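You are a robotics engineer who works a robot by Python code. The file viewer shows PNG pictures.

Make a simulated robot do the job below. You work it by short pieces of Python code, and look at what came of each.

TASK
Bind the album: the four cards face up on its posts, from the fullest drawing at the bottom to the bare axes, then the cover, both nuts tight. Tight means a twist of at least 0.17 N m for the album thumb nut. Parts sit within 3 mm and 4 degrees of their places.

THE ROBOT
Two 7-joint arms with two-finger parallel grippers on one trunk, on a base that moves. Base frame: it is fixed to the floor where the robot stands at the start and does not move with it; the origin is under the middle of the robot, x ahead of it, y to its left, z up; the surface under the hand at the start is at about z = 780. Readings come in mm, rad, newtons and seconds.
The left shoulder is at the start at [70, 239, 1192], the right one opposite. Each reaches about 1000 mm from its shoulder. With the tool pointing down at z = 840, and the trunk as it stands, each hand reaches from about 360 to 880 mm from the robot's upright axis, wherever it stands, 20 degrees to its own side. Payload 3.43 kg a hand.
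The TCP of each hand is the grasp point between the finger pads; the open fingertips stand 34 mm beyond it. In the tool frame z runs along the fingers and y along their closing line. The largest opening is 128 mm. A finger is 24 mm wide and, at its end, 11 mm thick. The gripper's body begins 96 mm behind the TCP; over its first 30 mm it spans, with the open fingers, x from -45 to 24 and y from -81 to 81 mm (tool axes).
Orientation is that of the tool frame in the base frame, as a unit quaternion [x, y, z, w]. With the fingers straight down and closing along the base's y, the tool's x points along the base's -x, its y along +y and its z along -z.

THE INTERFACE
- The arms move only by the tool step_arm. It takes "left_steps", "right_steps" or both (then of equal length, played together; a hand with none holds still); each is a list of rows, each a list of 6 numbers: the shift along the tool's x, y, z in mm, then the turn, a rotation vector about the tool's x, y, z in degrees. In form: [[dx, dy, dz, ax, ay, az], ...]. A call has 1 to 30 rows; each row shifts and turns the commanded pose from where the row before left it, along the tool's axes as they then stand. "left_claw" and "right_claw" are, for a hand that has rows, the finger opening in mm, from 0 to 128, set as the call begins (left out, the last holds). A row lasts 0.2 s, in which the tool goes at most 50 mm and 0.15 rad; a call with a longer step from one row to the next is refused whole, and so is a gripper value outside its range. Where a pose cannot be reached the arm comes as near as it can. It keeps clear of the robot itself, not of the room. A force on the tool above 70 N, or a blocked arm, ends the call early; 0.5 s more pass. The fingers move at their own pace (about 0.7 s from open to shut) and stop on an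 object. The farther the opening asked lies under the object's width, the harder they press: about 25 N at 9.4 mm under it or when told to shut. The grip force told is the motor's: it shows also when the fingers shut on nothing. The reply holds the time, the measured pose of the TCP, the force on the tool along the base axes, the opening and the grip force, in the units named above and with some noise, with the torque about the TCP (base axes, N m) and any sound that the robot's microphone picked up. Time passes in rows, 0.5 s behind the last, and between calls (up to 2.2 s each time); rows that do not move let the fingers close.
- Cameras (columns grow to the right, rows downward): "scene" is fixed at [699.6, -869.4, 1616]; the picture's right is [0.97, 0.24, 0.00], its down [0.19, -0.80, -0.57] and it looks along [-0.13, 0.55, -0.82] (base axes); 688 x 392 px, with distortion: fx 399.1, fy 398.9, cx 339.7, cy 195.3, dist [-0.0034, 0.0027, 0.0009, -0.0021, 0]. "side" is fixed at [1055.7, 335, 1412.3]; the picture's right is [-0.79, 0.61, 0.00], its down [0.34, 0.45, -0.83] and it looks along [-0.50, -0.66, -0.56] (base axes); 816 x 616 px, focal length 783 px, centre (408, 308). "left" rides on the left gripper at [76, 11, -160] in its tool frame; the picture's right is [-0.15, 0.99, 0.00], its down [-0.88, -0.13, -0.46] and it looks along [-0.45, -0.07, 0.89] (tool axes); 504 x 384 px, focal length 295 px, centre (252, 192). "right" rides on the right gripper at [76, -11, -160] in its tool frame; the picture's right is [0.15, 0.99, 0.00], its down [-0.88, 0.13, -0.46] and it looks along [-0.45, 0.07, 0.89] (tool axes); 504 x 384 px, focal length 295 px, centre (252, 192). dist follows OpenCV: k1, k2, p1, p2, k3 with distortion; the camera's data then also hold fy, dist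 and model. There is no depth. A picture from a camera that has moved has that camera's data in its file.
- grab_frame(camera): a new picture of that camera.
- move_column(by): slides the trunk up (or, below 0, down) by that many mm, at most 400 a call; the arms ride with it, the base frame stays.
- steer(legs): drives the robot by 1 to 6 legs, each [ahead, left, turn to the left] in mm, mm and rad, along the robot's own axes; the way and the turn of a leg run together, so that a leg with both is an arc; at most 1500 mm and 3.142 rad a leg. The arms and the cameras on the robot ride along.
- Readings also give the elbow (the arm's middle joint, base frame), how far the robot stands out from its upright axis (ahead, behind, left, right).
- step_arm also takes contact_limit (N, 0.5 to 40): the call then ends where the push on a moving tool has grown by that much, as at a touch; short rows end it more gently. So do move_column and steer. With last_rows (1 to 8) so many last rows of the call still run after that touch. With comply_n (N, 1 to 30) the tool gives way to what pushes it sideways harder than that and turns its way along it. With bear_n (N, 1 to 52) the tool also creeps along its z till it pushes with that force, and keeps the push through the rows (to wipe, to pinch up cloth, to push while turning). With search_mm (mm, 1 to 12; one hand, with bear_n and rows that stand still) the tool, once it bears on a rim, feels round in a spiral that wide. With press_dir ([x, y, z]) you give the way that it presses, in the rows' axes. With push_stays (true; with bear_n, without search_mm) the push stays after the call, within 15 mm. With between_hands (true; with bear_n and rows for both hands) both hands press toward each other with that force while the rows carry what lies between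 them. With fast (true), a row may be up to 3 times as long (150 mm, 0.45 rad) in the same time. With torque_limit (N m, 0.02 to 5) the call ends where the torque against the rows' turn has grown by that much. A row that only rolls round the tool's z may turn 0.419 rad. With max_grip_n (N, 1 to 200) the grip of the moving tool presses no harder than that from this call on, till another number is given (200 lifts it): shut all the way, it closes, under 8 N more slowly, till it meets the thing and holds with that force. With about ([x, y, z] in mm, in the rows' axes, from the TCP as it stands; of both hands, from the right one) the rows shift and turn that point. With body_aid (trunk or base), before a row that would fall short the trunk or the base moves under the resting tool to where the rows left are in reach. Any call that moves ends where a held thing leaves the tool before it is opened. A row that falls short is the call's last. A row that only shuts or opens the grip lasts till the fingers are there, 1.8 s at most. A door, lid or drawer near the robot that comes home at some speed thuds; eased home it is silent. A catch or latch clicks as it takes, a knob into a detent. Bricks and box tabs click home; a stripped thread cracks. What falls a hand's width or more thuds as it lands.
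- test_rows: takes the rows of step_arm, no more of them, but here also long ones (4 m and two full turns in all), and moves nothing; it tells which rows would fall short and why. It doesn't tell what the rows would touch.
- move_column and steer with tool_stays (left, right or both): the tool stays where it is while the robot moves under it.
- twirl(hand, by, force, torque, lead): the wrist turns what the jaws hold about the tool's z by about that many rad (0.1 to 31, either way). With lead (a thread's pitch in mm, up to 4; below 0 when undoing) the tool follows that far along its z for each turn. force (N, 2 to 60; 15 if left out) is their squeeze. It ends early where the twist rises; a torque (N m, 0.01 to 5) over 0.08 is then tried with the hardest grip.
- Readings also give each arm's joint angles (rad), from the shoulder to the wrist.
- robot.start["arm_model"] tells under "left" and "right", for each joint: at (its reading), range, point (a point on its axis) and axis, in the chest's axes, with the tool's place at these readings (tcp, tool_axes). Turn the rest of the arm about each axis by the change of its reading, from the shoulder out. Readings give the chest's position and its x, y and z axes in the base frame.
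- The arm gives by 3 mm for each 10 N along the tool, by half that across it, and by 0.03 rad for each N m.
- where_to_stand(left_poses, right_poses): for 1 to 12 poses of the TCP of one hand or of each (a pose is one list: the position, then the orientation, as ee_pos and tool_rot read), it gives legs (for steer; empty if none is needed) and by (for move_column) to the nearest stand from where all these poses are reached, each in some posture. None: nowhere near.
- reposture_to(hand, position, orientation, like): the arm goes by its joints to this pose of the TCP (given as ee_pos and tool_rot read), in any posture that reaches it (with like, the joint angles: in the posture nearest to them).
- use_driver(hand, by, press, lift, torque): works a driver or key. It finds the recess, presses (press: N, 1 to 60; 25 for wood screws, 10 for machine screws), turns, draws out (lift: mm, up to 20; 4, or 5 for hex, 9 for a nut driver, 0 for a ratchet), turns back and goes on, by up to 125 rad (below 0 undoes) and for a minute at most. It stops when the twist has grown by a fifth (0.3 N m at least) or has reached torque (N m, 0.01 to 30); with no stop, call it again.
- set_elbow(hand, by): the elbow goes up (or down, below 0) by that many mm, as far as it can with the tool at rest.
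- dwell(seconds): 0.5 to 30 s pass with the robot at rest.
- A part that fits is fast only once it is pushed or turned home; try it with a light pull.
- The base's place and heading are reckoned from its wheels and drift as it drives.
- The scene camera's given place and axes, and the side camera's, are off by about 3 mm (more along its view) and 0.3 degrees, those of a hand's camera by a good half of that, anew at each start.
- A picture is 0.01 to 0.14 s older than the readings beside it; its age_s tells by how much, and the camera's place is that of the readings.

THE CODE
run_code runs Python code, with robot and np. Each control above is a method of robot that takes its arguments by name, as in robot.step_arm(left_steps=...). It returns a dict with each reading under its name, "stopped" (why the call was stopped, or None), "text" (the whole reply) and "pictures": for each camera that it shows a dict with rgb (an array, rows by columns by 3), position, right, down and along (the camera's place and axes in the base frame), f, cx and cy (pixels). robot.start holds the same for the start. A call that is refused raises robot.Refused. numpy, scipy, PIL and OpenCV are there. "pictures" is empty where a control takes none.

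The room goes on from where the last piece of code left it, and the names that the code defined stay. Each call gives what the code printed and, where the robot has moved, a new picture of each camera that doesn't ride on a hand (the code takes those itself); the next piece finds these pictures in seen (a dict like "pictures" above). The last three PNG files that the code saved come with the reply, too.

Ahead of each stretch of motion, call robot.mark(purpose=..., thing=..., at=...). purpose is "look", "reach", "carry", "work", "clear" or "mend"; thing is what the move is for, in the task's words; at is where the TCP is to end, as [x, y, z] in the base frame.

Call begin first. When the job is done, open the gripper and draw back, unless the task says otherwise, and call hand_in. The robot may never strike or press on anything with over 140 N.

Request:
begin()

```text
The code runs in /workdir/runs/start0.
t: 0.0
left_ee_pos: [626.1, -76.4, 1019.7]
left_tool_rot: [0.0, 1.0, 0.001, -0.001]
left_contact_force: [0.2, 0.3, 0.3]
left_wrist_torque: [0.0, 0.0, 0.03]
left_finger_gap: 127.9
left_gripper_force: 0.0
left_joint angles: [1.655, 0.072, -1.511, 1.358, 1.637, -1.649, 1.292]
left_elbow: [498.4, 235.9, 1229.1]
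right_ee_pos: [364.6, -488.8, 1088.4]
right_tool_rot: [0.0, 1.0, 0.002, 0.0]
right_contact_force: [-0.9, -0.1, 0.2]
right_wrist_torque: [0.03, -0.01, 0.01]
right_finger_gap: 127.7
right_gripper_force: 0.1
right_joint angles: [0.684, 1.552, -0.234, 2.227, -1.299, 1.932, -2.428]
right_elbow: [102.5, -667.3, 1198.9]
trunk travel left (down, up): [-672.0, 268.0]
robot x, y, heading: [1.9, -0.4, 0.004]
stands out: [674.0, 299.0, 309.0, 745.0]
chest position: [3.4, -3.2, 1192.0]
chest axes: [[1.0, 0.0, -0.0035], [0.0, 1.0, 0.0022], [0.0035, -0.0022, 1.0]]
at 0 s; pictures: scene, side
```

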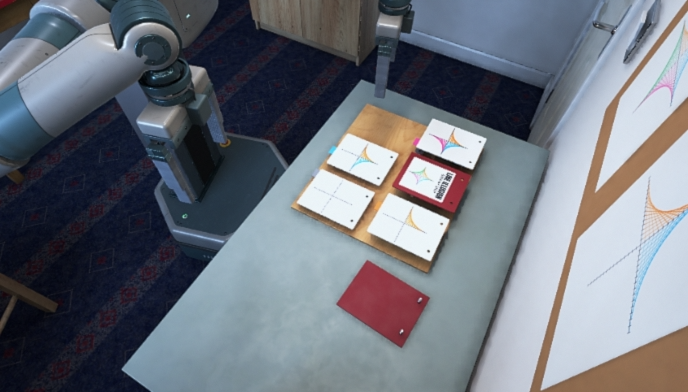

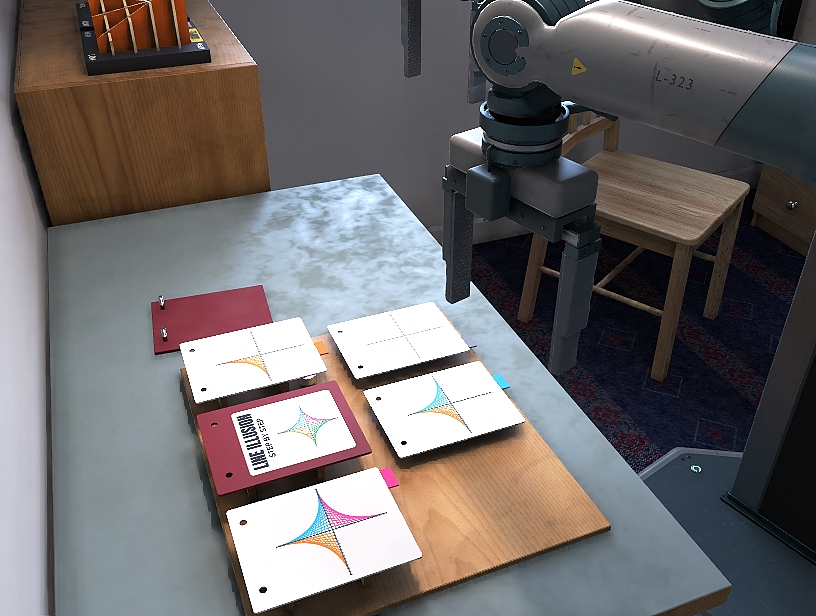

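```python
from PIL import Image
import cv2
print(robot.start.keys())
P={}
for c in ['scene','side','left','right']:
    r=robot.grab_frame(camera=c)
    p=r['pictures'][c]
    P[c]=p
    print(c,{k:(v if k!='rgb' else v.shape) for k,v in p.items()})
def save(img,name,s=1):
    im=Image.fromarray(np.asarray(img).astype(np.uint8))
    if s!=1: im=im.resize((int(im.width*s),int(im.height*s)),Image.LANCZOS)
    im.save(name)
save(P['left']['rgb'],'l.png',2)
save(P['right']['rgb'],'r.png',2)
save(P['side']['rgb'][260:616,130:630],'s.png',3)
print(robot.start['arm_model'])
```

```text
dict_keys(['stopped', 'text', 't', 'left_ee_pos', 'left_tool_rot', 'left_contact_force', 'left_wrist_torque', 'left_finger_gap', 'left_gripper_force', 'left_joint angles', 'left_elbow', 'right_ee_pos', 'right_tool_rot', 'right_contact_force', 'right_wrist_torque', 'right_finger_gap', 'right_gripper_force', 'right_joint angles', 'right_elbow', 'trunk travel left (down, up)', 'robot x, y, heading', 'stands out', 'chest position', 'chest axes', 'pictures', 'arm_model'])
scene {'position': array([ 699.6, -869.4, 1616. ]), 'right': array([0.9715, 0.2369, 0.    ]), 'down': array([ 0.1949, -0.7992, -0.5686]), 'along': array([-0.1347,  0.5524, -0.8226]), 'f': 399.1, 'cx': 339.7, 'cy': 195.3, 'fy': 398.9, 'dist': array([-0.0034,  0.0027,  0.0009, -0.0021,  0.    ]), 'model': 'radial', 'age_s': 0.023, 'rgb': (392, 688, 3)}
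side {'position': array([1055.7,  335. , 1412.3]), 'right': array([-0.7937,  0.6083,  0.    ]), 'down': array([ 0.3424,  0.4467, -0.8266]), 'along': array([-0.5028, -0.6561, -0.5628]), 'f': 783.4, 'cx': 408.0, 'cy': 308.0, 'age_s': 0.019, 'rgb': (616, 816, 3)}
left {'position': array([ 551.5,  -67.3, 1179.9]), 'right': array([1.450e-01, 9.894e-01, 1.000e-04]), 'down': array([ 0.8809, -0.1292,  0.4553]), 'along': array([ 0.4505, -0.0659, -0.8903]), 'f': 295.1, 'cx': 252.0, 'cy': 192.0, 'age_s': 0.02, 'rgb': (384, 504, 3)}
right {'position': array([ 289.2, -502.6, 1247.8]), 'right': array([-1.475e-01,  9.890e-01,  7.000e-04]), 'down': array([0.8804, 0.1309, 0.4557]), 'along': array([ 0.4506,  0.0678, -0.8901]), 'f': 295.1, 'cx': 252.0, 'cy': 192.0, 'age_s': 0.036, 'rgb': (384, 504, 3)}
{'left': {'at': [1.65475, 0.07243, -1.5118, 1.35769, 1.63712, -1.65021, 1.29189], 'range': [[-1.15192, 2.96706], [-0.40143, 2.56563], [-2.56563, 2.56563], [0.03491, 2.51327], [-2.86234, 2.86234], [-2.00713, 2.00713], [-3.00197, 3.00197]], 'point': [[65.9, 165.9, 0.2], [65.9, 242.1, 0.1], [193.6, 251.4, 11.2], [493.7, 240.7, 39.5], [554.6, 146.7, 50.9], [617.6, -72.5, 70.1], [618.0, -72.7, 15.1]], 'axis': [[0.0, -1.0, 0.0022], [-0.0873, 0.0022, 0.9962], [-0.9936, -0.0725, -0.087], [0.0914, -0.0611, -0.9939], [-0.2754, 0.9576, -0.0842], [-0.9609, -0.2768, -0.0046], [-0.0058, 0.0035, 1.0]], 'slides': [False, False, False, False, False, False, False], 'tcp': [619.0, -73.3, -165.8], 'tool_axes': [[-1.0, -0.0015, -0.0058], [-0.0015, 1.0, -0.0035], [0.0058, -0.0035, -1.0]]}, 'right': {'at': [0.68399, 1.55107, -0.23405, 2.22669, -1.29922, 1.93173, -2.42723], 'range': [[-1.15192, 2.96706], [-0.40143, 2.56563], [-2.56563, 2.56563], [0.03491, 2.51327], [-2.86234, 2.86234], [-2.00713, 2.00713], [-3.00197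, 3.00197]], 'point': [[65.9, -160.6, 0.9], [65.9, -236.8, 1.1], [67.5, -365.3, -0.6], [100.6, -664.9, 9.8], [194.7, -624.5, 56.5], [356.0, -483.9, 137.7], [356.3, -484.1, 82.7]], 'axis': [[0.0, -1.0, 0.0022], [-0.7729, -0.0014, -0.6346], [0.0125, -0.9998, -0.013], [-0.4379, -0.0172, 0.8989], [0.7048, 0.6142, 0.355], [-0.6552, 0.7555, -0.0064], [0.0056, -0.0035, -1.0]], 'slides': [False, False, False, False, False, False, False], 'tcp': [357.3, -484.8, -98.3], 'tool_axes': [[-1.0, 0.0, -0.0056], [0.0, 1.0, -0.0035], [0.0056, -0.0035, -1.0]]}}
at 0 s; pictures: l.png, r.png, s.png
```

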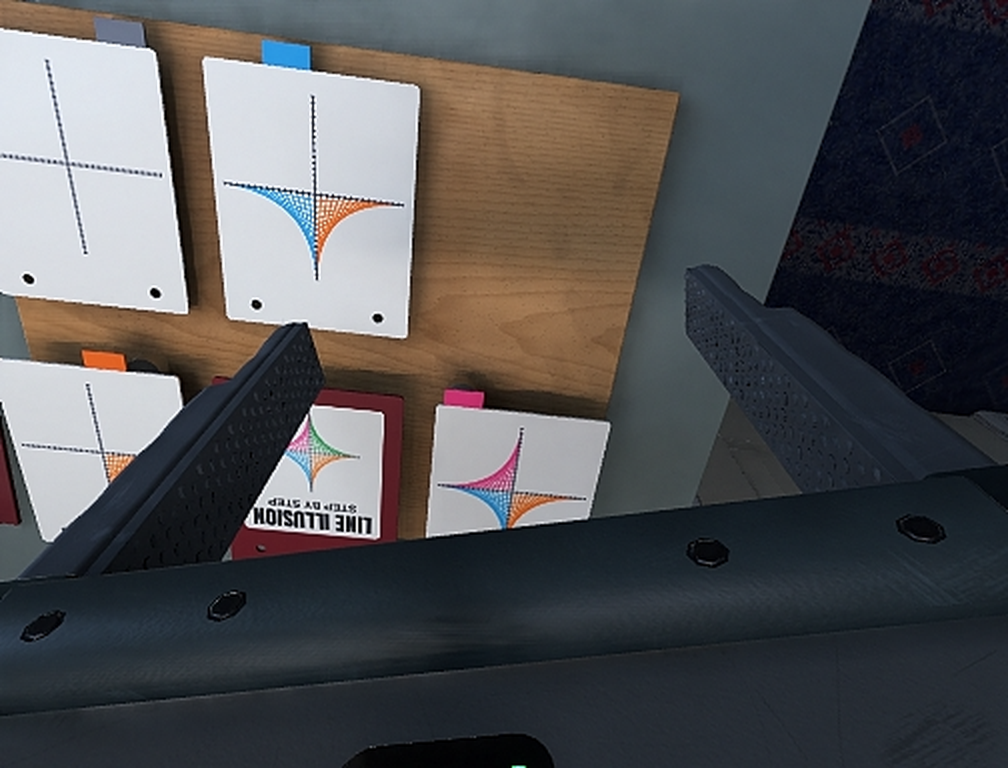

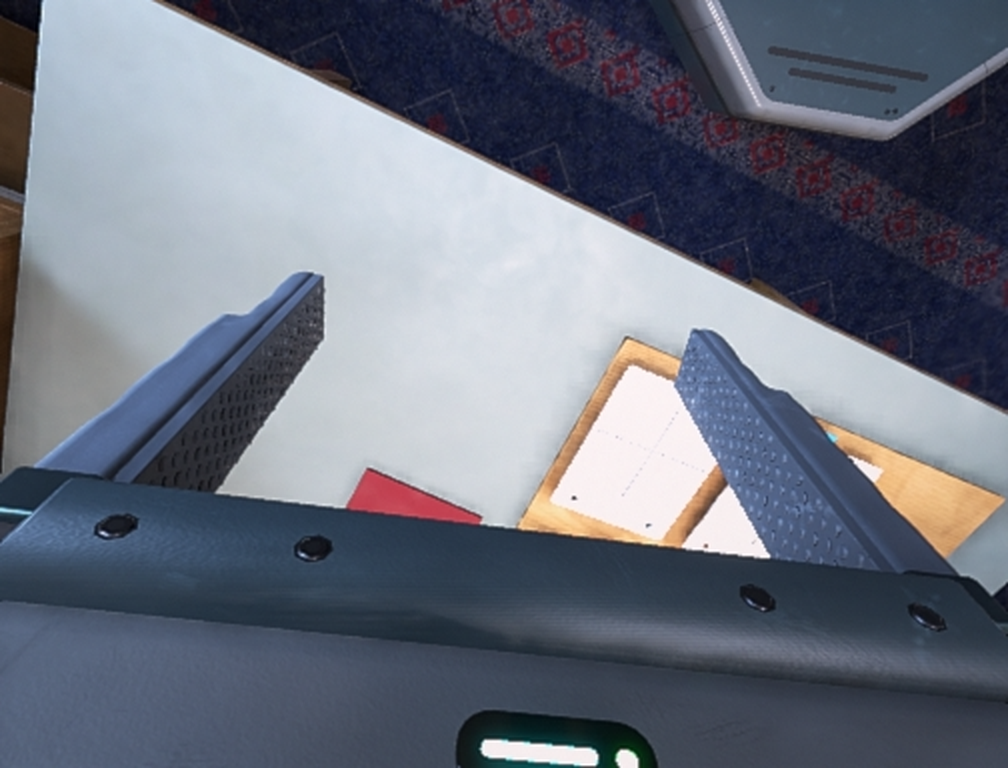

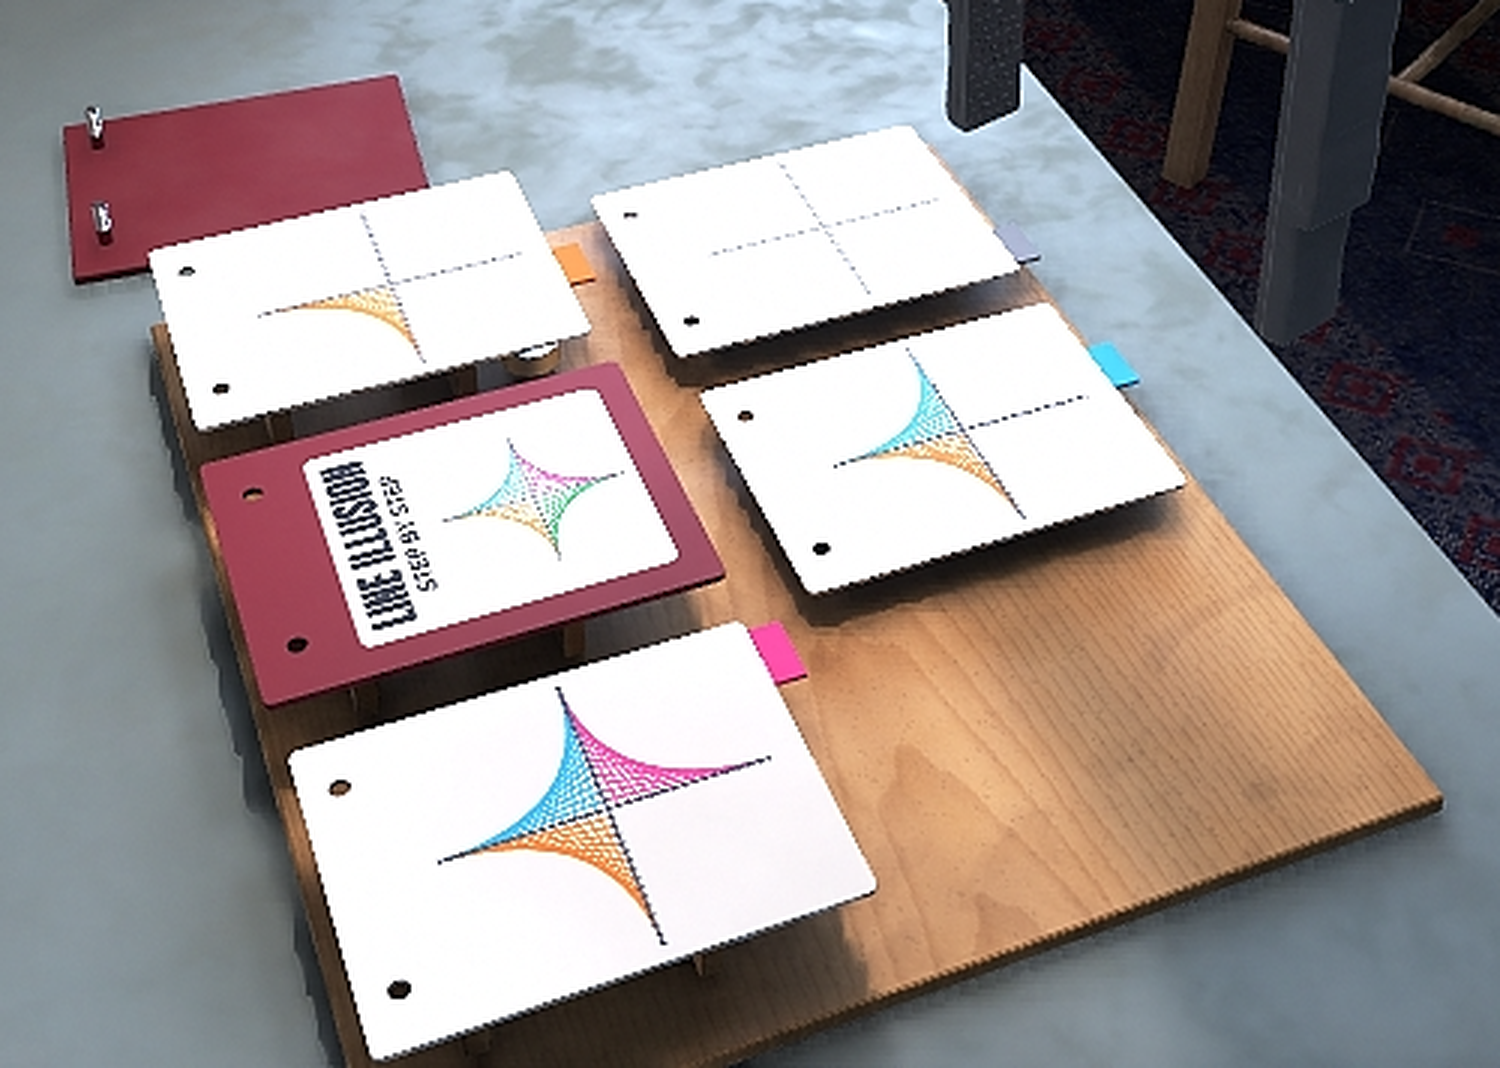

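```python
def avg(c,n=6):
    ims=[];ps=[]
    for i in range(n):
        r=robot.grab_frame(camera=c); p=r['pictures'][c]; ims.append(p['rgb'].astype(np.float32)); ps.append(p)
    p=dict(ps[-1]); p['rgb']=np.mean(ims,0)
    for k in ['position','right','down','along']:
        p[k]=np.mean([q[k] for q in ps],0)
    p['reading']={k:v for k,v in r.items() if k!='pictures'}
    return p
P0={c:avg(c) for c in ['scene','side','left','right']}
print(P0['left']['reading'])
def crop(p,x0,y0,x1,y1,s,name,gamma=1.0,grid=None):
    im=np.clip(p['rgb'] if isinstance(p,dict) else p,0,255).astype(np.float32)[y0:y1,x0:x1]
    im=255*(im/255)**gamma
    im=cv2.resize(im,None,fx=s,fy=s,interpolation=cv2.INTER_CUBIC)
    im=np.clip(im,0,255).astype(np.uint8).copy()
    if grid:
        for x in range((x0//grid+1)*grid,x1,grid):
            X=int((x-x0+0.5)*s); cv2.line(im,(X,0),(X,10),(0,255,0),1); cv2.putText(im,str(x),(X-12,22),0,0.4,(0,255,0),1)
        for y in range((y0//grid+1)*grid,y1,grid):
            Y=int((y-y0+0.5)*s); cv2.line(im,(0,Y),(10,Y),(0,255,0),1); cv2.putText(im,str(y),(12,Y+4),0,0.4,(0,255,0),1)
    Image.fromarray(im).save(name)
crop(P0['scene'],280,90,500,360,5,'a.png',0.8,20)
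crop(P0['side'],140,270,380,430,6,'b.png',0.7,20)
crop(P0['left'],0,0,320,290,4,'c.png',0.6,20)
```

```text
{'stopped': None, 'text': 'taken', 'taken': ''}
at 0 s; pictures: a.png, b.png, c.png
```

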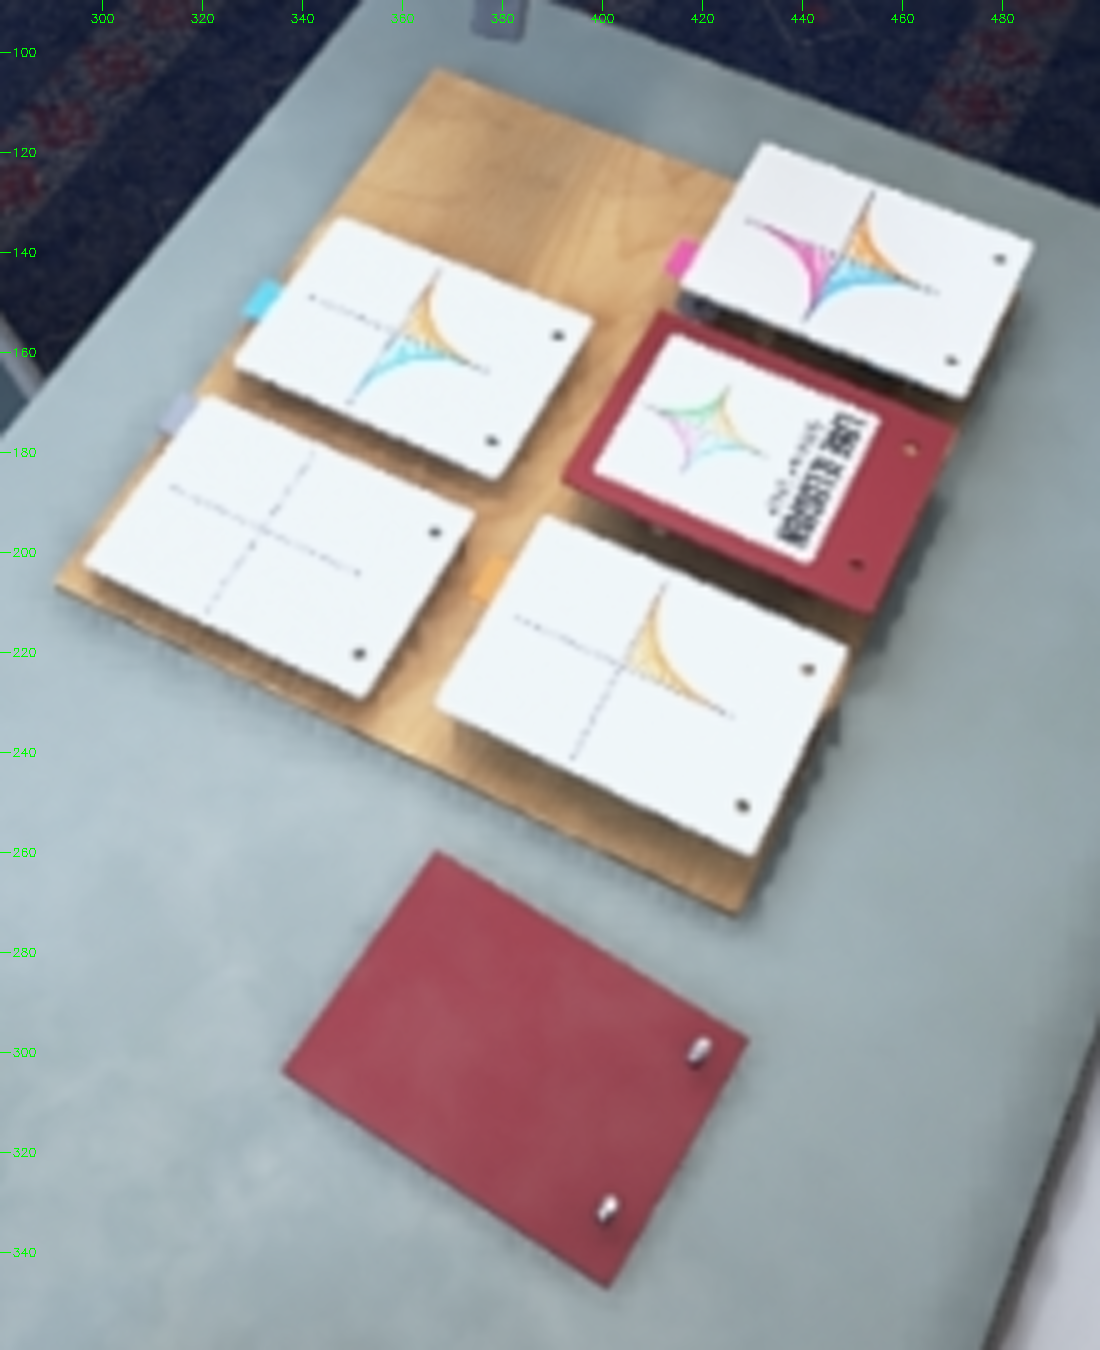

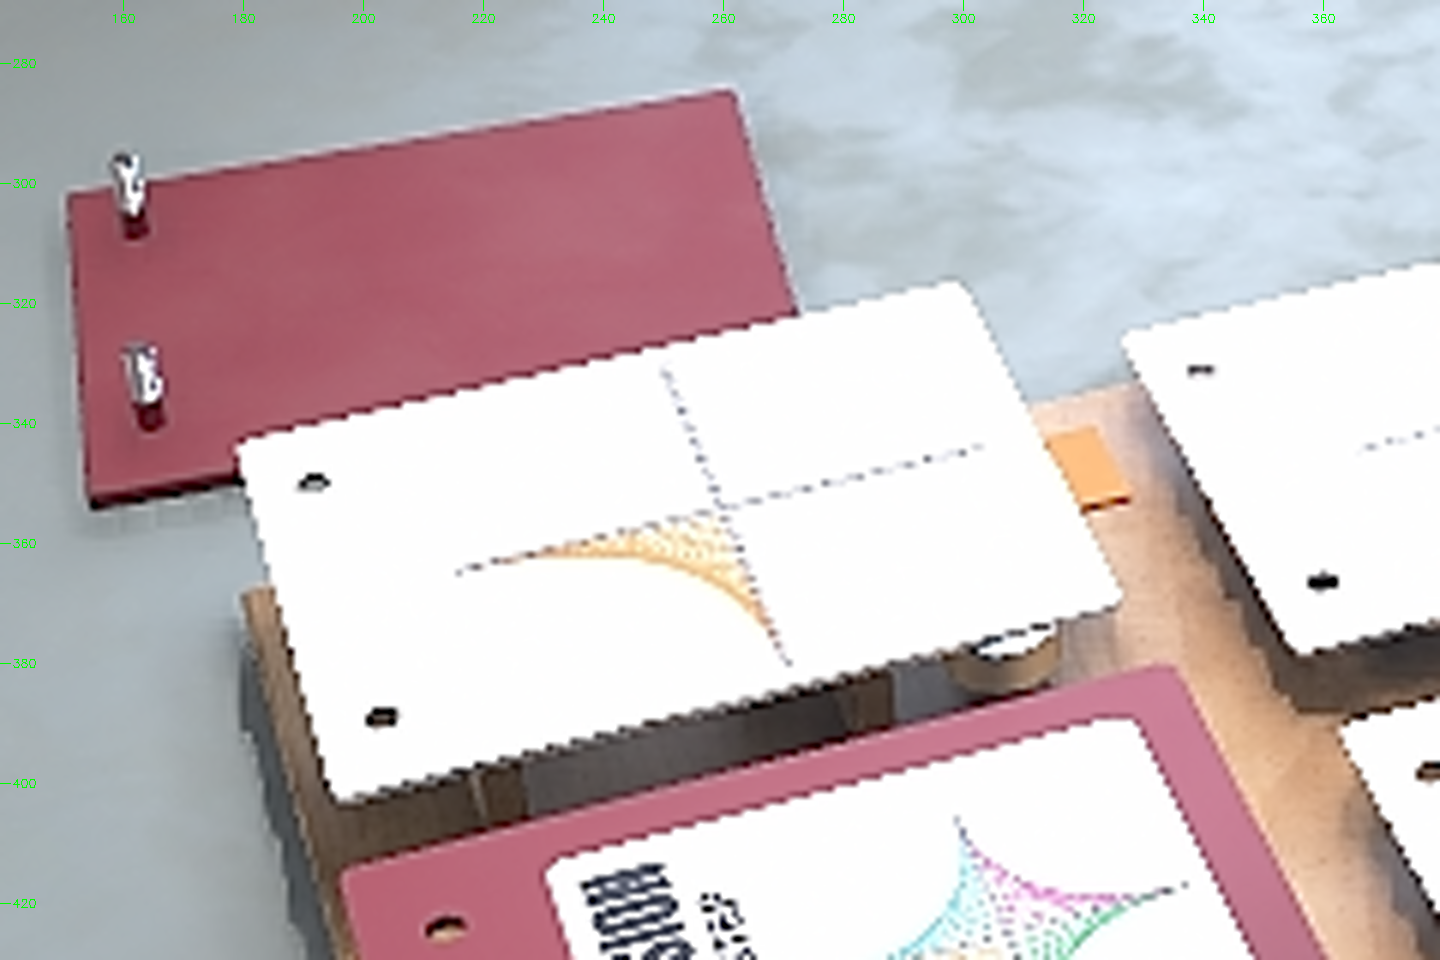

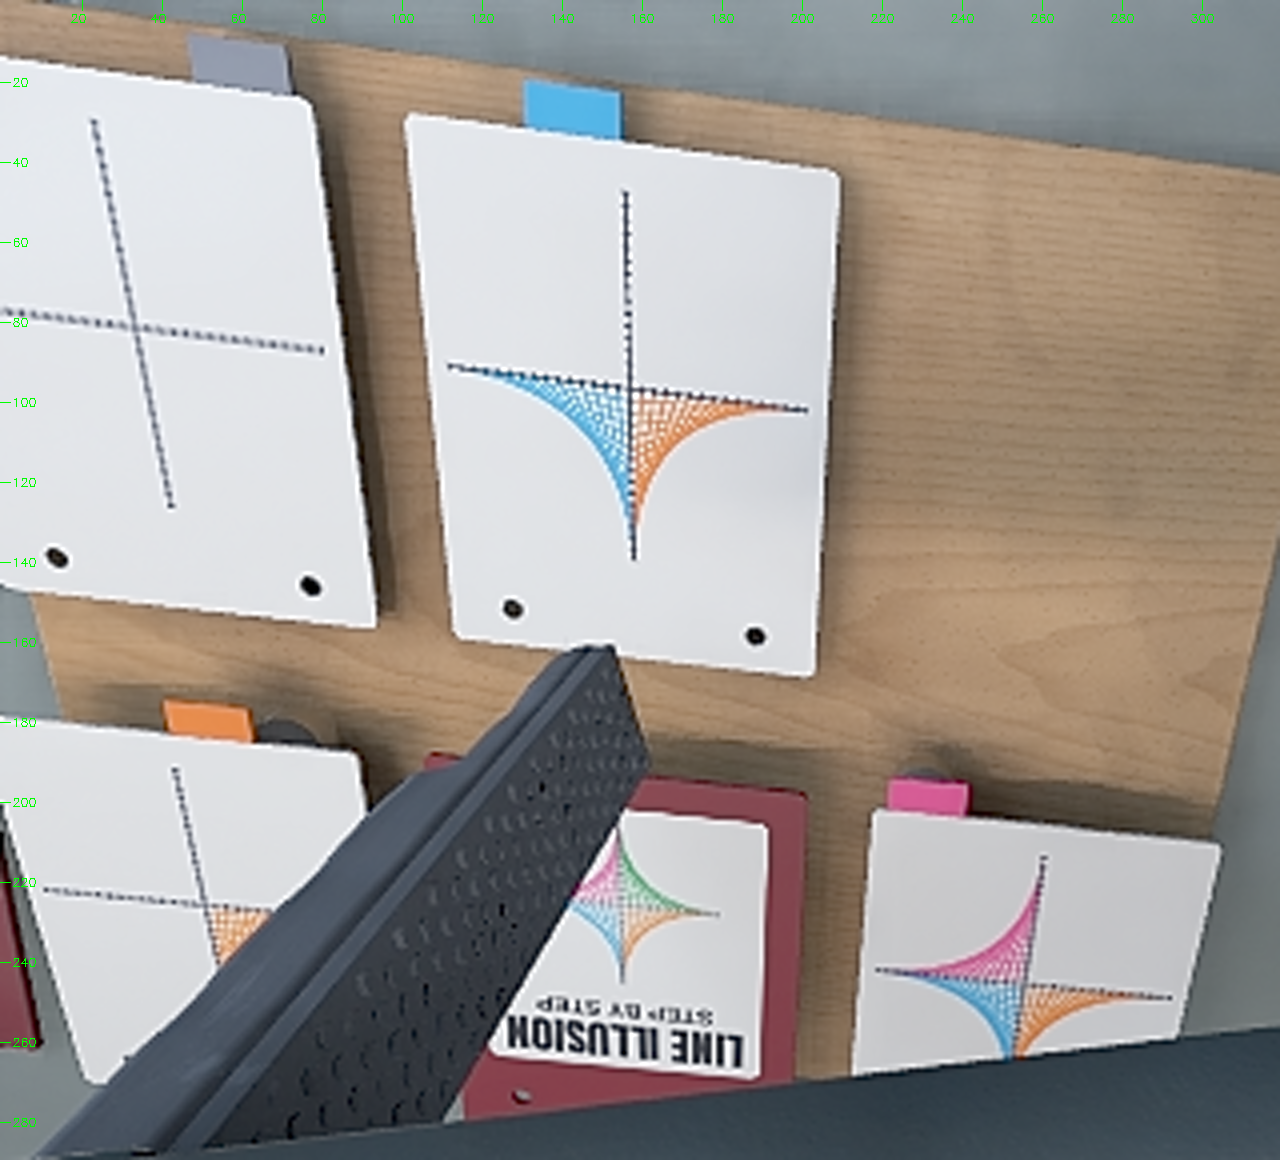

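```python
from scipy.spatial.transform import Rotation as Rot
from scipy.optimize import least_squares
def camR(p):
    R=np.array([p['right'],p['down'],p['along']],float).T
    u,s,vt=np.linalg.svd(R); return u@vt
def proj(p,X):
    X=np.atleast_2d(X).astype(float)
    c=(X-p['position'])@camR(p)
    x=c[:,0]/c[:,2]; y=c[:,1]/c[:,2]
    if 'dist' in p:
        k1,k2,p1,p2,k3=p['dist']; r2=x*x+y*y; rad=1+k1*r2+k2*r2*r2+k3*r2**3
        x,y=x*rad+2*p1*x*y+p2*(r2+2*x*x), y*rad+p1*(r2+2*y*y)+2*p2*x*y
    return np.c_[p['f']*x+p['cx']-0.5,p.get('fy',p['f'])*y+p['cy']-0.5]
def ray(p,uv):
    x=(uv[0]+0.5-p['cx'])/p['f']; y=(uv[1]+0.5-p['cy'])/p.get('fy',p['f'])
    if 'dist' in p:
        q=cv2.undistortPoints(np.array([[[x,y]]]),np.eye(3),np.array(p['dist']))[0,0]; x,y=q
    d=camR(p)@np.array([x,y,1.]); return d/np.linalg.norm(d)
def onz(p,uv,z):
    d=ray(p,uv); return p['position']+d*(z-p['position'][2])/d[2]
def tri(obs):
    A=np.zeros((3,3));b=np.zeros(3)
    for p,uv in obs:
        d=ray(p,uv);M=np.eye(3)-np.outer(d,d);A+=M;b+=M@p['position']
    X=np.linalg.solve(A,b)
    return X,[np.round(proj(p,X)[0]-uv,1) for p,uv in obs]
def blob(p,uv,r=5,ch=None):
    g=p['rgb'].mean(2) if ch is None else p['rgb'][:,:,ch]
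    u,v=uv
    for it in range(3):
        x0,y0=int(round(u)),int(round(v))
        w=g[y0-r:y0+r+1,x0-r:x0+r+1].astype(float)
        bg=np.median(np.r_[w[0],w[-1],w[:,0],w[:,-1]])
        d=np.clip(bg-w,0,None); d=np.clip(d-0.15*d.max(),0,0.5*d.max())
        yy,xx=np.mgrid[-r:r+1,-r:r+1]
        u=x0+(d*xx).sum()/d.sum(); v=y0+(d*yy).sum()/d.sum()
    return np.array([u,v])
sc=lambda X,Y:(280+X/5-0.5,90+Y/5-0.5)
sd=lambda X,Y:(130+X/3-0.5,260+Y/3-0.5)
lf=lambda X,Y:(X/4-0.5,Y/4-0.5)
rt=lambda X,Y:(X/2-0.5,Y/2-0.5)
# hole L = +y, R = -y
H={'pinkL':dict(scene=sc(1000,259),side=sd(399,989)),
'pinkR':dict(scene=sc(951,360),side=sd(340,787)),
'covL':dict(scene=sc(910,449),side=sd(297,645)),
'covR':dict(scene=sc(856,565),side=sd(252,493),left=lf(521,1097)),
'orL':dict(scene=sc(808,669),side=sd(221,388)),
'orR':dict(scene=sc(742,805),side=sd(187,271)),
'bluL':dict(scene=sc(558,335),side=sd(821,549),left=lf(756,636)),
'bluR':dict(scene=sc(492,441),side=sd(745,415),left=lf(513,608)),
'axL':dict(scene=sc(435,532),side=sd(691,321),left=lf(311,586),right=rt(648,525)),
'axR':dict(scene=sc(359,653),side=sd(630,215),left=lf(57,557),right=rt(574,498))}
for k,o in H.items():
    for c in o:
        if not k.startswith('cov'):
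            o[c]=blob(P0[c],o[c],r={'scene':3,'side':6,'left':5,'right':3}[c])
        else: o[c]=np.array(o[c])
    X,e=tri([(P0[c],o[c]) for c in o]); print(k,X.round(1),e)
sd2=lambda X,Y:(140+X/6-0.5,270+Y/6-0.5)
O={'postLtop':dict(scene=sc(703,1042),side=sd2(140,347)),'postRtop':dict(scene=sc(611,1201),side=sd2(124,158)),
'postLbot':dict(scene=sc(696,1061),side=sd2(151,422)),'postRbot':dict(scene=sc(604,1220),side=sd2(135,231)),
'bk_farL':dict(scene=sc(750,1039),side=sd2(88,497)),'bk_farR':dict(scene=sc(609,1288),side=sd2(66,194)),'bk_nearR':dict(scene=sc(282,1070),side=sd2(735,89),right=rt(369,468)),
'board_nearL':dict(scene=sc(437,67),side=sd(1443,797),left=rt(679,93)),
'board_farR':dict(scene=sc(740,912),side=sd2(242,595)),
}
for k,o in O.items():
    X,e=tri([(P0[c],np.array(o[c])) for c in o]); print(k,X.round(1),e)
```

```text
pinkL [894.4 -80.7 823.2] [array([0.7, 0.3]), array([ 2.2, -0.8])]
pinkR [ 873.1 -157.9  823.7] [array([0.8, 0.4]), array([ 2.2, -0.7])]
covL [ 856.  -221.1  824.5] [array([0.8, 0.4]), array([ 2.1, -0.6])]
covR [ 837.1 -298.3  829.6] [array([ 2. , -0.3]), array([-0.3, -2.5]), array([ 0.6, -3.3])]
orL [ 818.3 -360.6  824.3] [array([0.7, 0.3]), array([ 1.4, -0.4])]
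orR [ 797.1 -437.6  824.7] [array([0.7, 0.4]), array([ 1.5, -0.4])]
bluL [ 675.3 -170.7  803.6] [array([1.5, 0.1]), array([-1.1, -1.9]), array([ 0.5, -3.4])]
bluR [ 654.1 -248.3  803.6] [array([1.7, 0.1]), array([-1. , -1.9]), array([ 0.4, -3.6])]
axL [ 638.2 -310.6  806.1] [array([ 2.1, -0.4]), array([-1.8, -3. ]), array([ 0.7, -2.1]), array([ 0.2, -2.1])]
axR [ 617.  -387.8  806.4] [array([ 2.2, -0.4]), array([-1.3, -2.7]), array([ 0.9, -2.2]), array([-0.2, -1.9])]
postLtop [ 796.2 -538.8  801. ] [array([0.7, 0.4]), array([ 1.3, -0.3])]
postRtop [ 768.4 -613.5  801.2] [array([0.8, 0.4]), array([ 1.2, -0.2])]
postLbot [ 796.9 -539.5  780.1] [array([0.8, 0.4]), array([ 1.4, -0.3])]
postRbot [ 768.8 -615.1  779.6] [array([0.8, 0.5]), array([ 1.4, -0.3])]
bk_farL [ 818.6 -523.6  778.6] [array([0.8, 0.4]), array([ 1.4, -0.3])]
bk_farR [ 775.1 -641.2  779. ] [array([1. , 0.5]), array([ 1.5, -0.3])]
bk_nearR [ 627.1 -582.7  783.1] [array([ 2.1, -1. ]), array([-0.3, -1.3]), array([-0.6, -2.4])]
board_nearL [568.7  36.9 783.6] [array([1.3, 0.3]), array([-0.6, -0.9]), array([ 0.6, -3.6])]
board_farR [ 807.2 -466.9  781.5] [array([0.7, 0.4]), array([ 1.4, -0.3])]
at 0 s; pictures: none, as the robot has not moved
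```

```python
C={'blu':[lf(404,112),lf(842,172),lf(816,677),lf(454,637)]}
q=np.array([onz(P0['left'],c,803) for c in C['blu']]); print(q.round(1), np.linalg.norm(q-np.roll(q,-1,0),axis=1))
h=np.array([onz(P0['left'],H[k]['left'],803) for k in ['bluL','bluR','axL','axR']]); print(h.round(1),np.linalg.norm(h[0]-h[1]),np.linalg.norm(h[2]-h[3]))
for c in ['scene','side']:
  for k,z in [('pink',823),('cov',824),('or',823),('blu',803),('ax',803)]:
    h=np.array([onz(P0[c],H[k+s][c],z) for s in 'LR']); print(c,k,h.round(1).tolist(),np.linalg.norm(h[0]-h[1]).round(2), np.degrees(np.arctan2(*(h[0]-h[1])[[0,1]])).round(2))
q=np.array([onz(P0['side'],c,824) for c in [sd(618,361),sd(727,577),sd(265,710),sd(199,465)]]); print(q.round(1), np.linalg.norm(q-np.roll(q,-1,0),axis=1))
q=np.array([onz(P0['side'],c,823) for c in [sd(745,619),sd(880,888),sd(372,1064),sd(287,752)]]); print(q.round(1), np.linalg.norm(q-np.roll(q,-1,0),axis=1))
crop(P0['side'],190,440,450,616,6,'a.png',0.5,20)
crop(P0['side'],310,290,550,480,6,'b.png',0.5,20)
crop(P0['right'],160,150,504,300,4,'c.png',1.5,20)
```

```text
[[ 514.2 -232.2  803. ]
 [ 546.6 -114.3  803. ]
 [ 697.7 -155.6  803. ]
 [ 665.5 -274.   803. ]] [122.26814026 156.68240444 122.63537762 157.01229455]
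[[ 680.2 -172.7  803. ]
 [ 659.1 -250.8  803. ]
 [ 641.5 -314.7  803. ]
 [ 620.2 -393.3  803. ]] 80.91102859550026 81.40246476423756
scene pink [[892.6, -79.8, 823.0], [871.2, -156.6, 823.0]] 79.68 15.56
scene cov [[854.1, -220.0, 824.0], [833.6, -296.1, 824.0]] 78.89 15.04
scene or [[817.0, -359.2, 823.0], [795.6, -436.1, 823.0]] 79.78 15.52
scene blu [[671.2, -170.9, 803.0], [649.9, -248.4, 803.0]] 80.39 15.41
scene ax [[633.1, -310.9, 803.0], [611.9, -388.2, 803.0]] 80.05 15.3
side pink [[896.3, -81.3, 823.0], [874.9, -159.0, 823.0]] 80.56 15.4
side cov [[857.9, -222.1, 824.0], [836.5, -300.4, 824.0]] 81.1 15.29
side or [[819.4, -362.6, 823.0], [798.1, -440.2, 823.0]] 80.43 15.34
side blu [[675.8, -168.1, 803.0], [654.8, -245.4, 803.0]] 80.04 15.22
side ax [[637.7, -307.7, 803.0], [616.7, -385.7, 803.0]] 80.76 15.1
[[ 689.1 -282.4  824. ]
 [ 723.7 -159.8  824. ]
 [ 879.5 -202.3  824. ]
 [ 845.4 -326.2  824. ]] [127.35155028 161.50097209 128.54744941 162.25552192]
[[ 729.9 -140.4  823. ]
 [ 762.7  -24.4  823. ]
 [ 914.3  -64.4  823. ]
 [ 881.6 -182.6  823. ]] [120.62367128 156.77934818 122.5674719  157.43232706]
at 0 s; pictures: a.png, b.png, c.png
```

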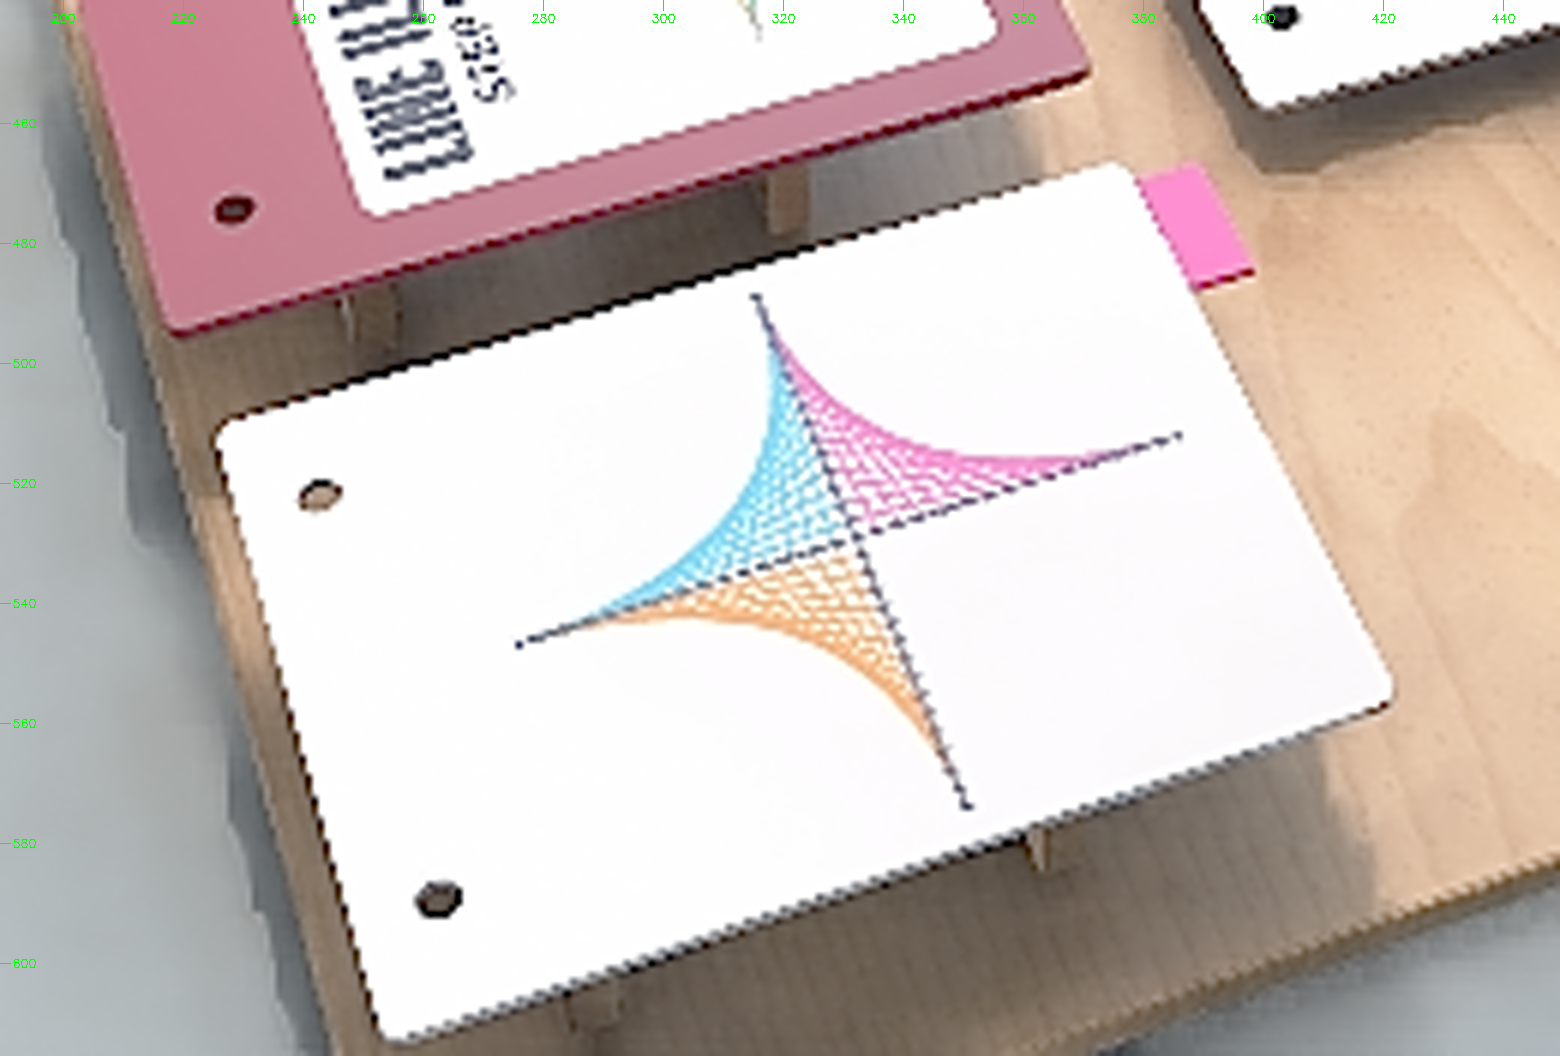

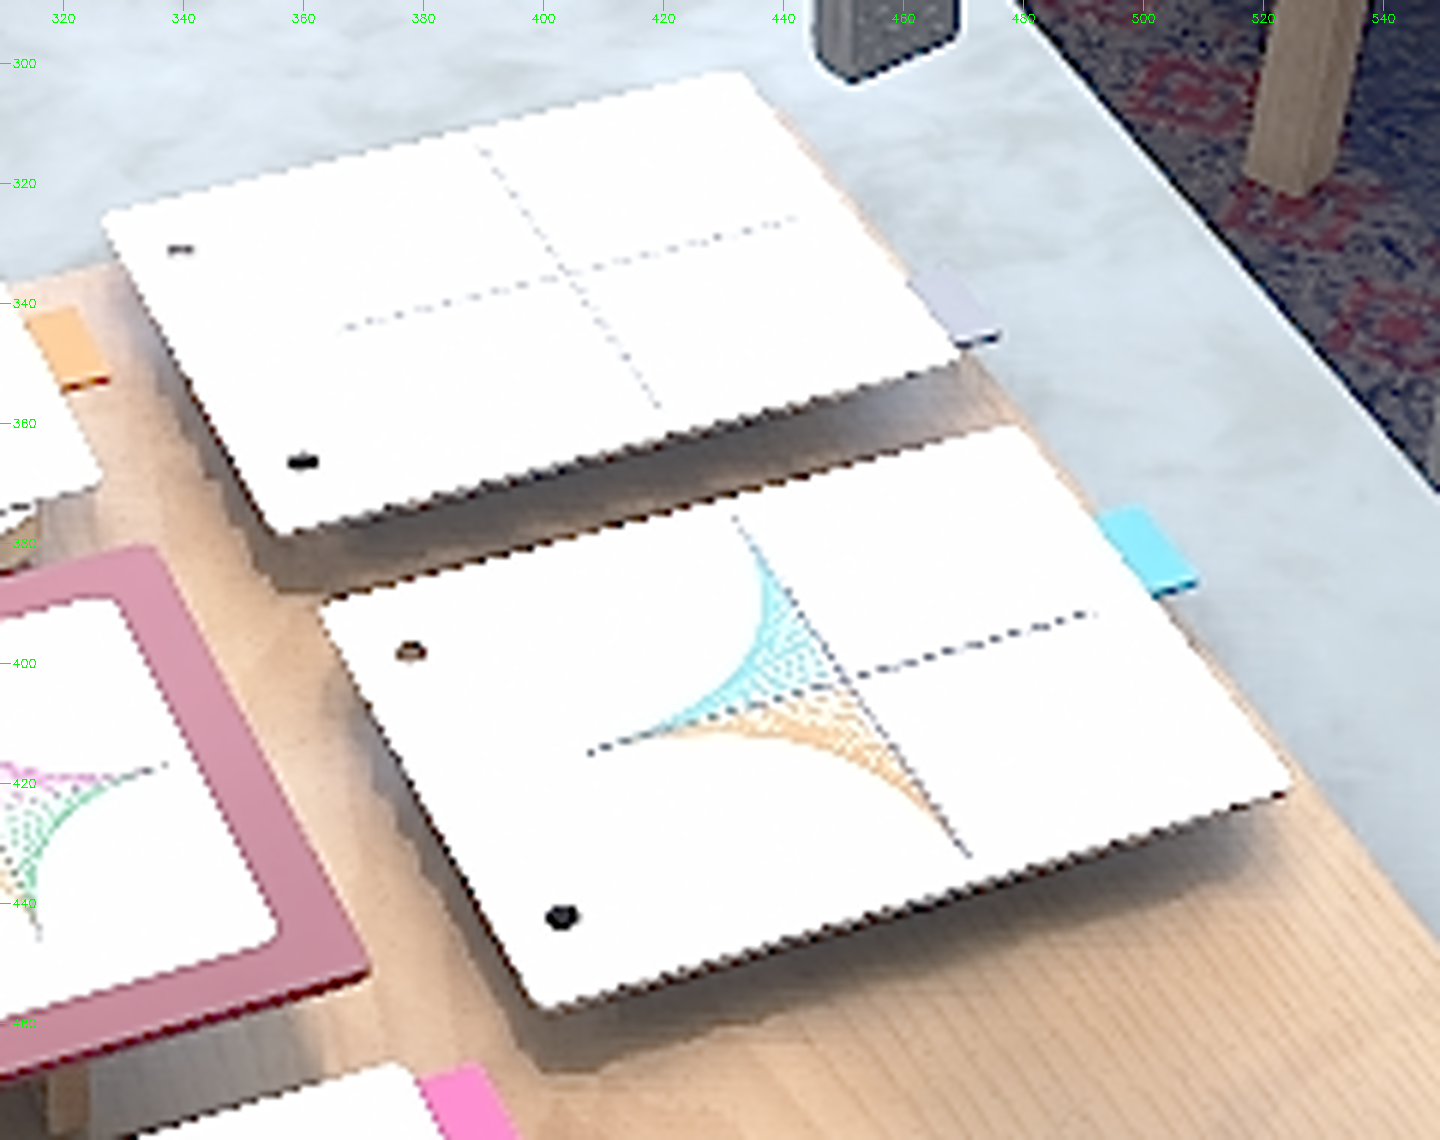

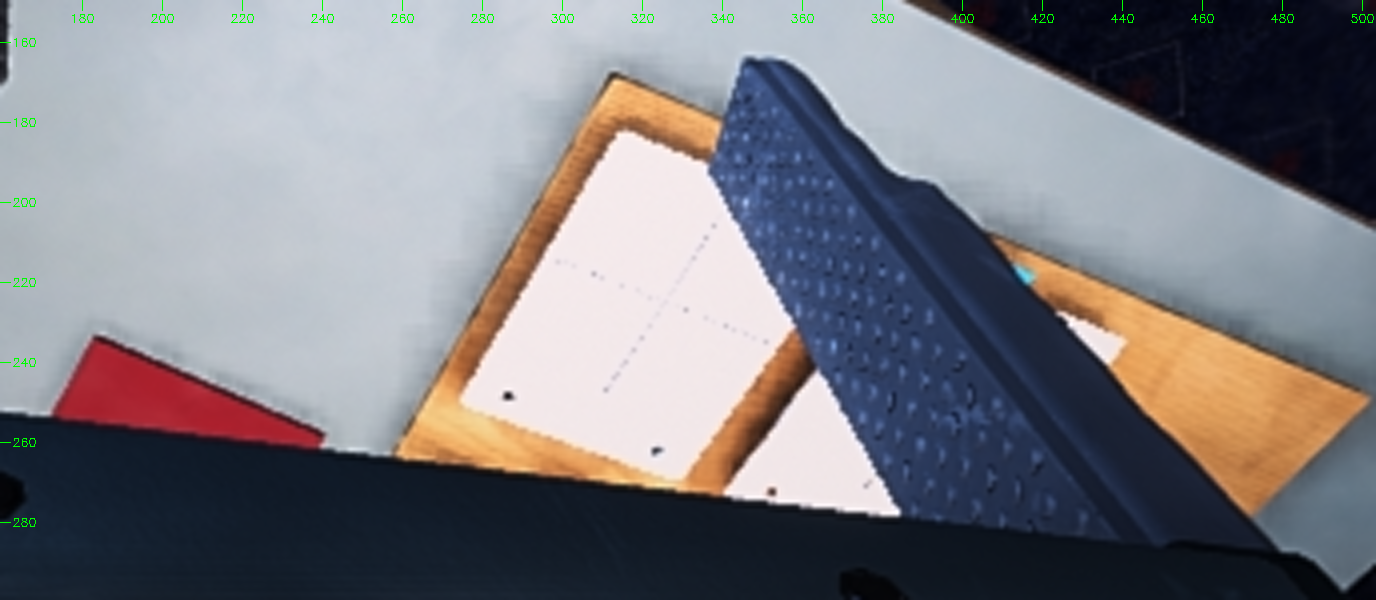

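```python
th0=np.radians(-15.3); U=np.array([np.cos(th0),np.sin(th0),0]); V=np.array([-np.sin(th0),np.cos(th0),0])
uv=lambda X:np.array([X@U,X@V,X[2]]).round(1)
for n,c,px in [('nearL','scene',(361,80)),('nearR','scene',(122,369)),('farL','scene',(548,151)),('nearL','side',(731,587)),('nearR','side',(380,174)),('farR','side',(48,227))]:
    X=onz(P0[c],px,777); print(n,c,X.round(),uv(X))
for n,c,px in [('chair leg','side',(659,379)),('chair leg','side',(526,321)),('chair leg','side',(712,317)),('chair leg','scene',(52,310)),('cab','scene',(359,66))]:
    X=onz(P0[c],px,0); print(n,c,X.round(),uv(X))
crop(P0['scene'],0,0,400,392,3.5,'a.png',0.5,40)
crop(P0['right'],0,0,504,230,3,'b.png',0.5,40)
crop(P0['side'],400,0,816,616,2,'c.png',0.5,40)
```

```text
nearL scene [524. 144. 777.] [467.8 277.3 777. ]
nearR scene [ 248. -810.  777.] [ 452.5 -715.8  777. ]
farL scene [1091.  -25.  777.] [1058.6  264.1  777. ]
nearL side [531. 153. 777.] [471.8 287.8 777. ]
nearR side [ 253. -800.  777.] [ 454.8 -704.5  777. ]
farR side [ 825. -969.  777.] [1051.3 -717.4  777. ]
chair leg side [-552. -594.    0.] [-375.2 -718.9    0. ]
chair leg side [ -454. -1027.     0.] [ -167.3 -1110.1     0. ]
chair leg side [-934. -686.    0.] [-720.1 -908.4    0. ]
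chair leg scene [-570. -619.    0.] [-386.7 -747.5    0. ]
cab scene [ 322. 1212.    0.] [  -9.2 1253.8    0. ]
at 0 s; pictures: a.png, b.png, c.png
```

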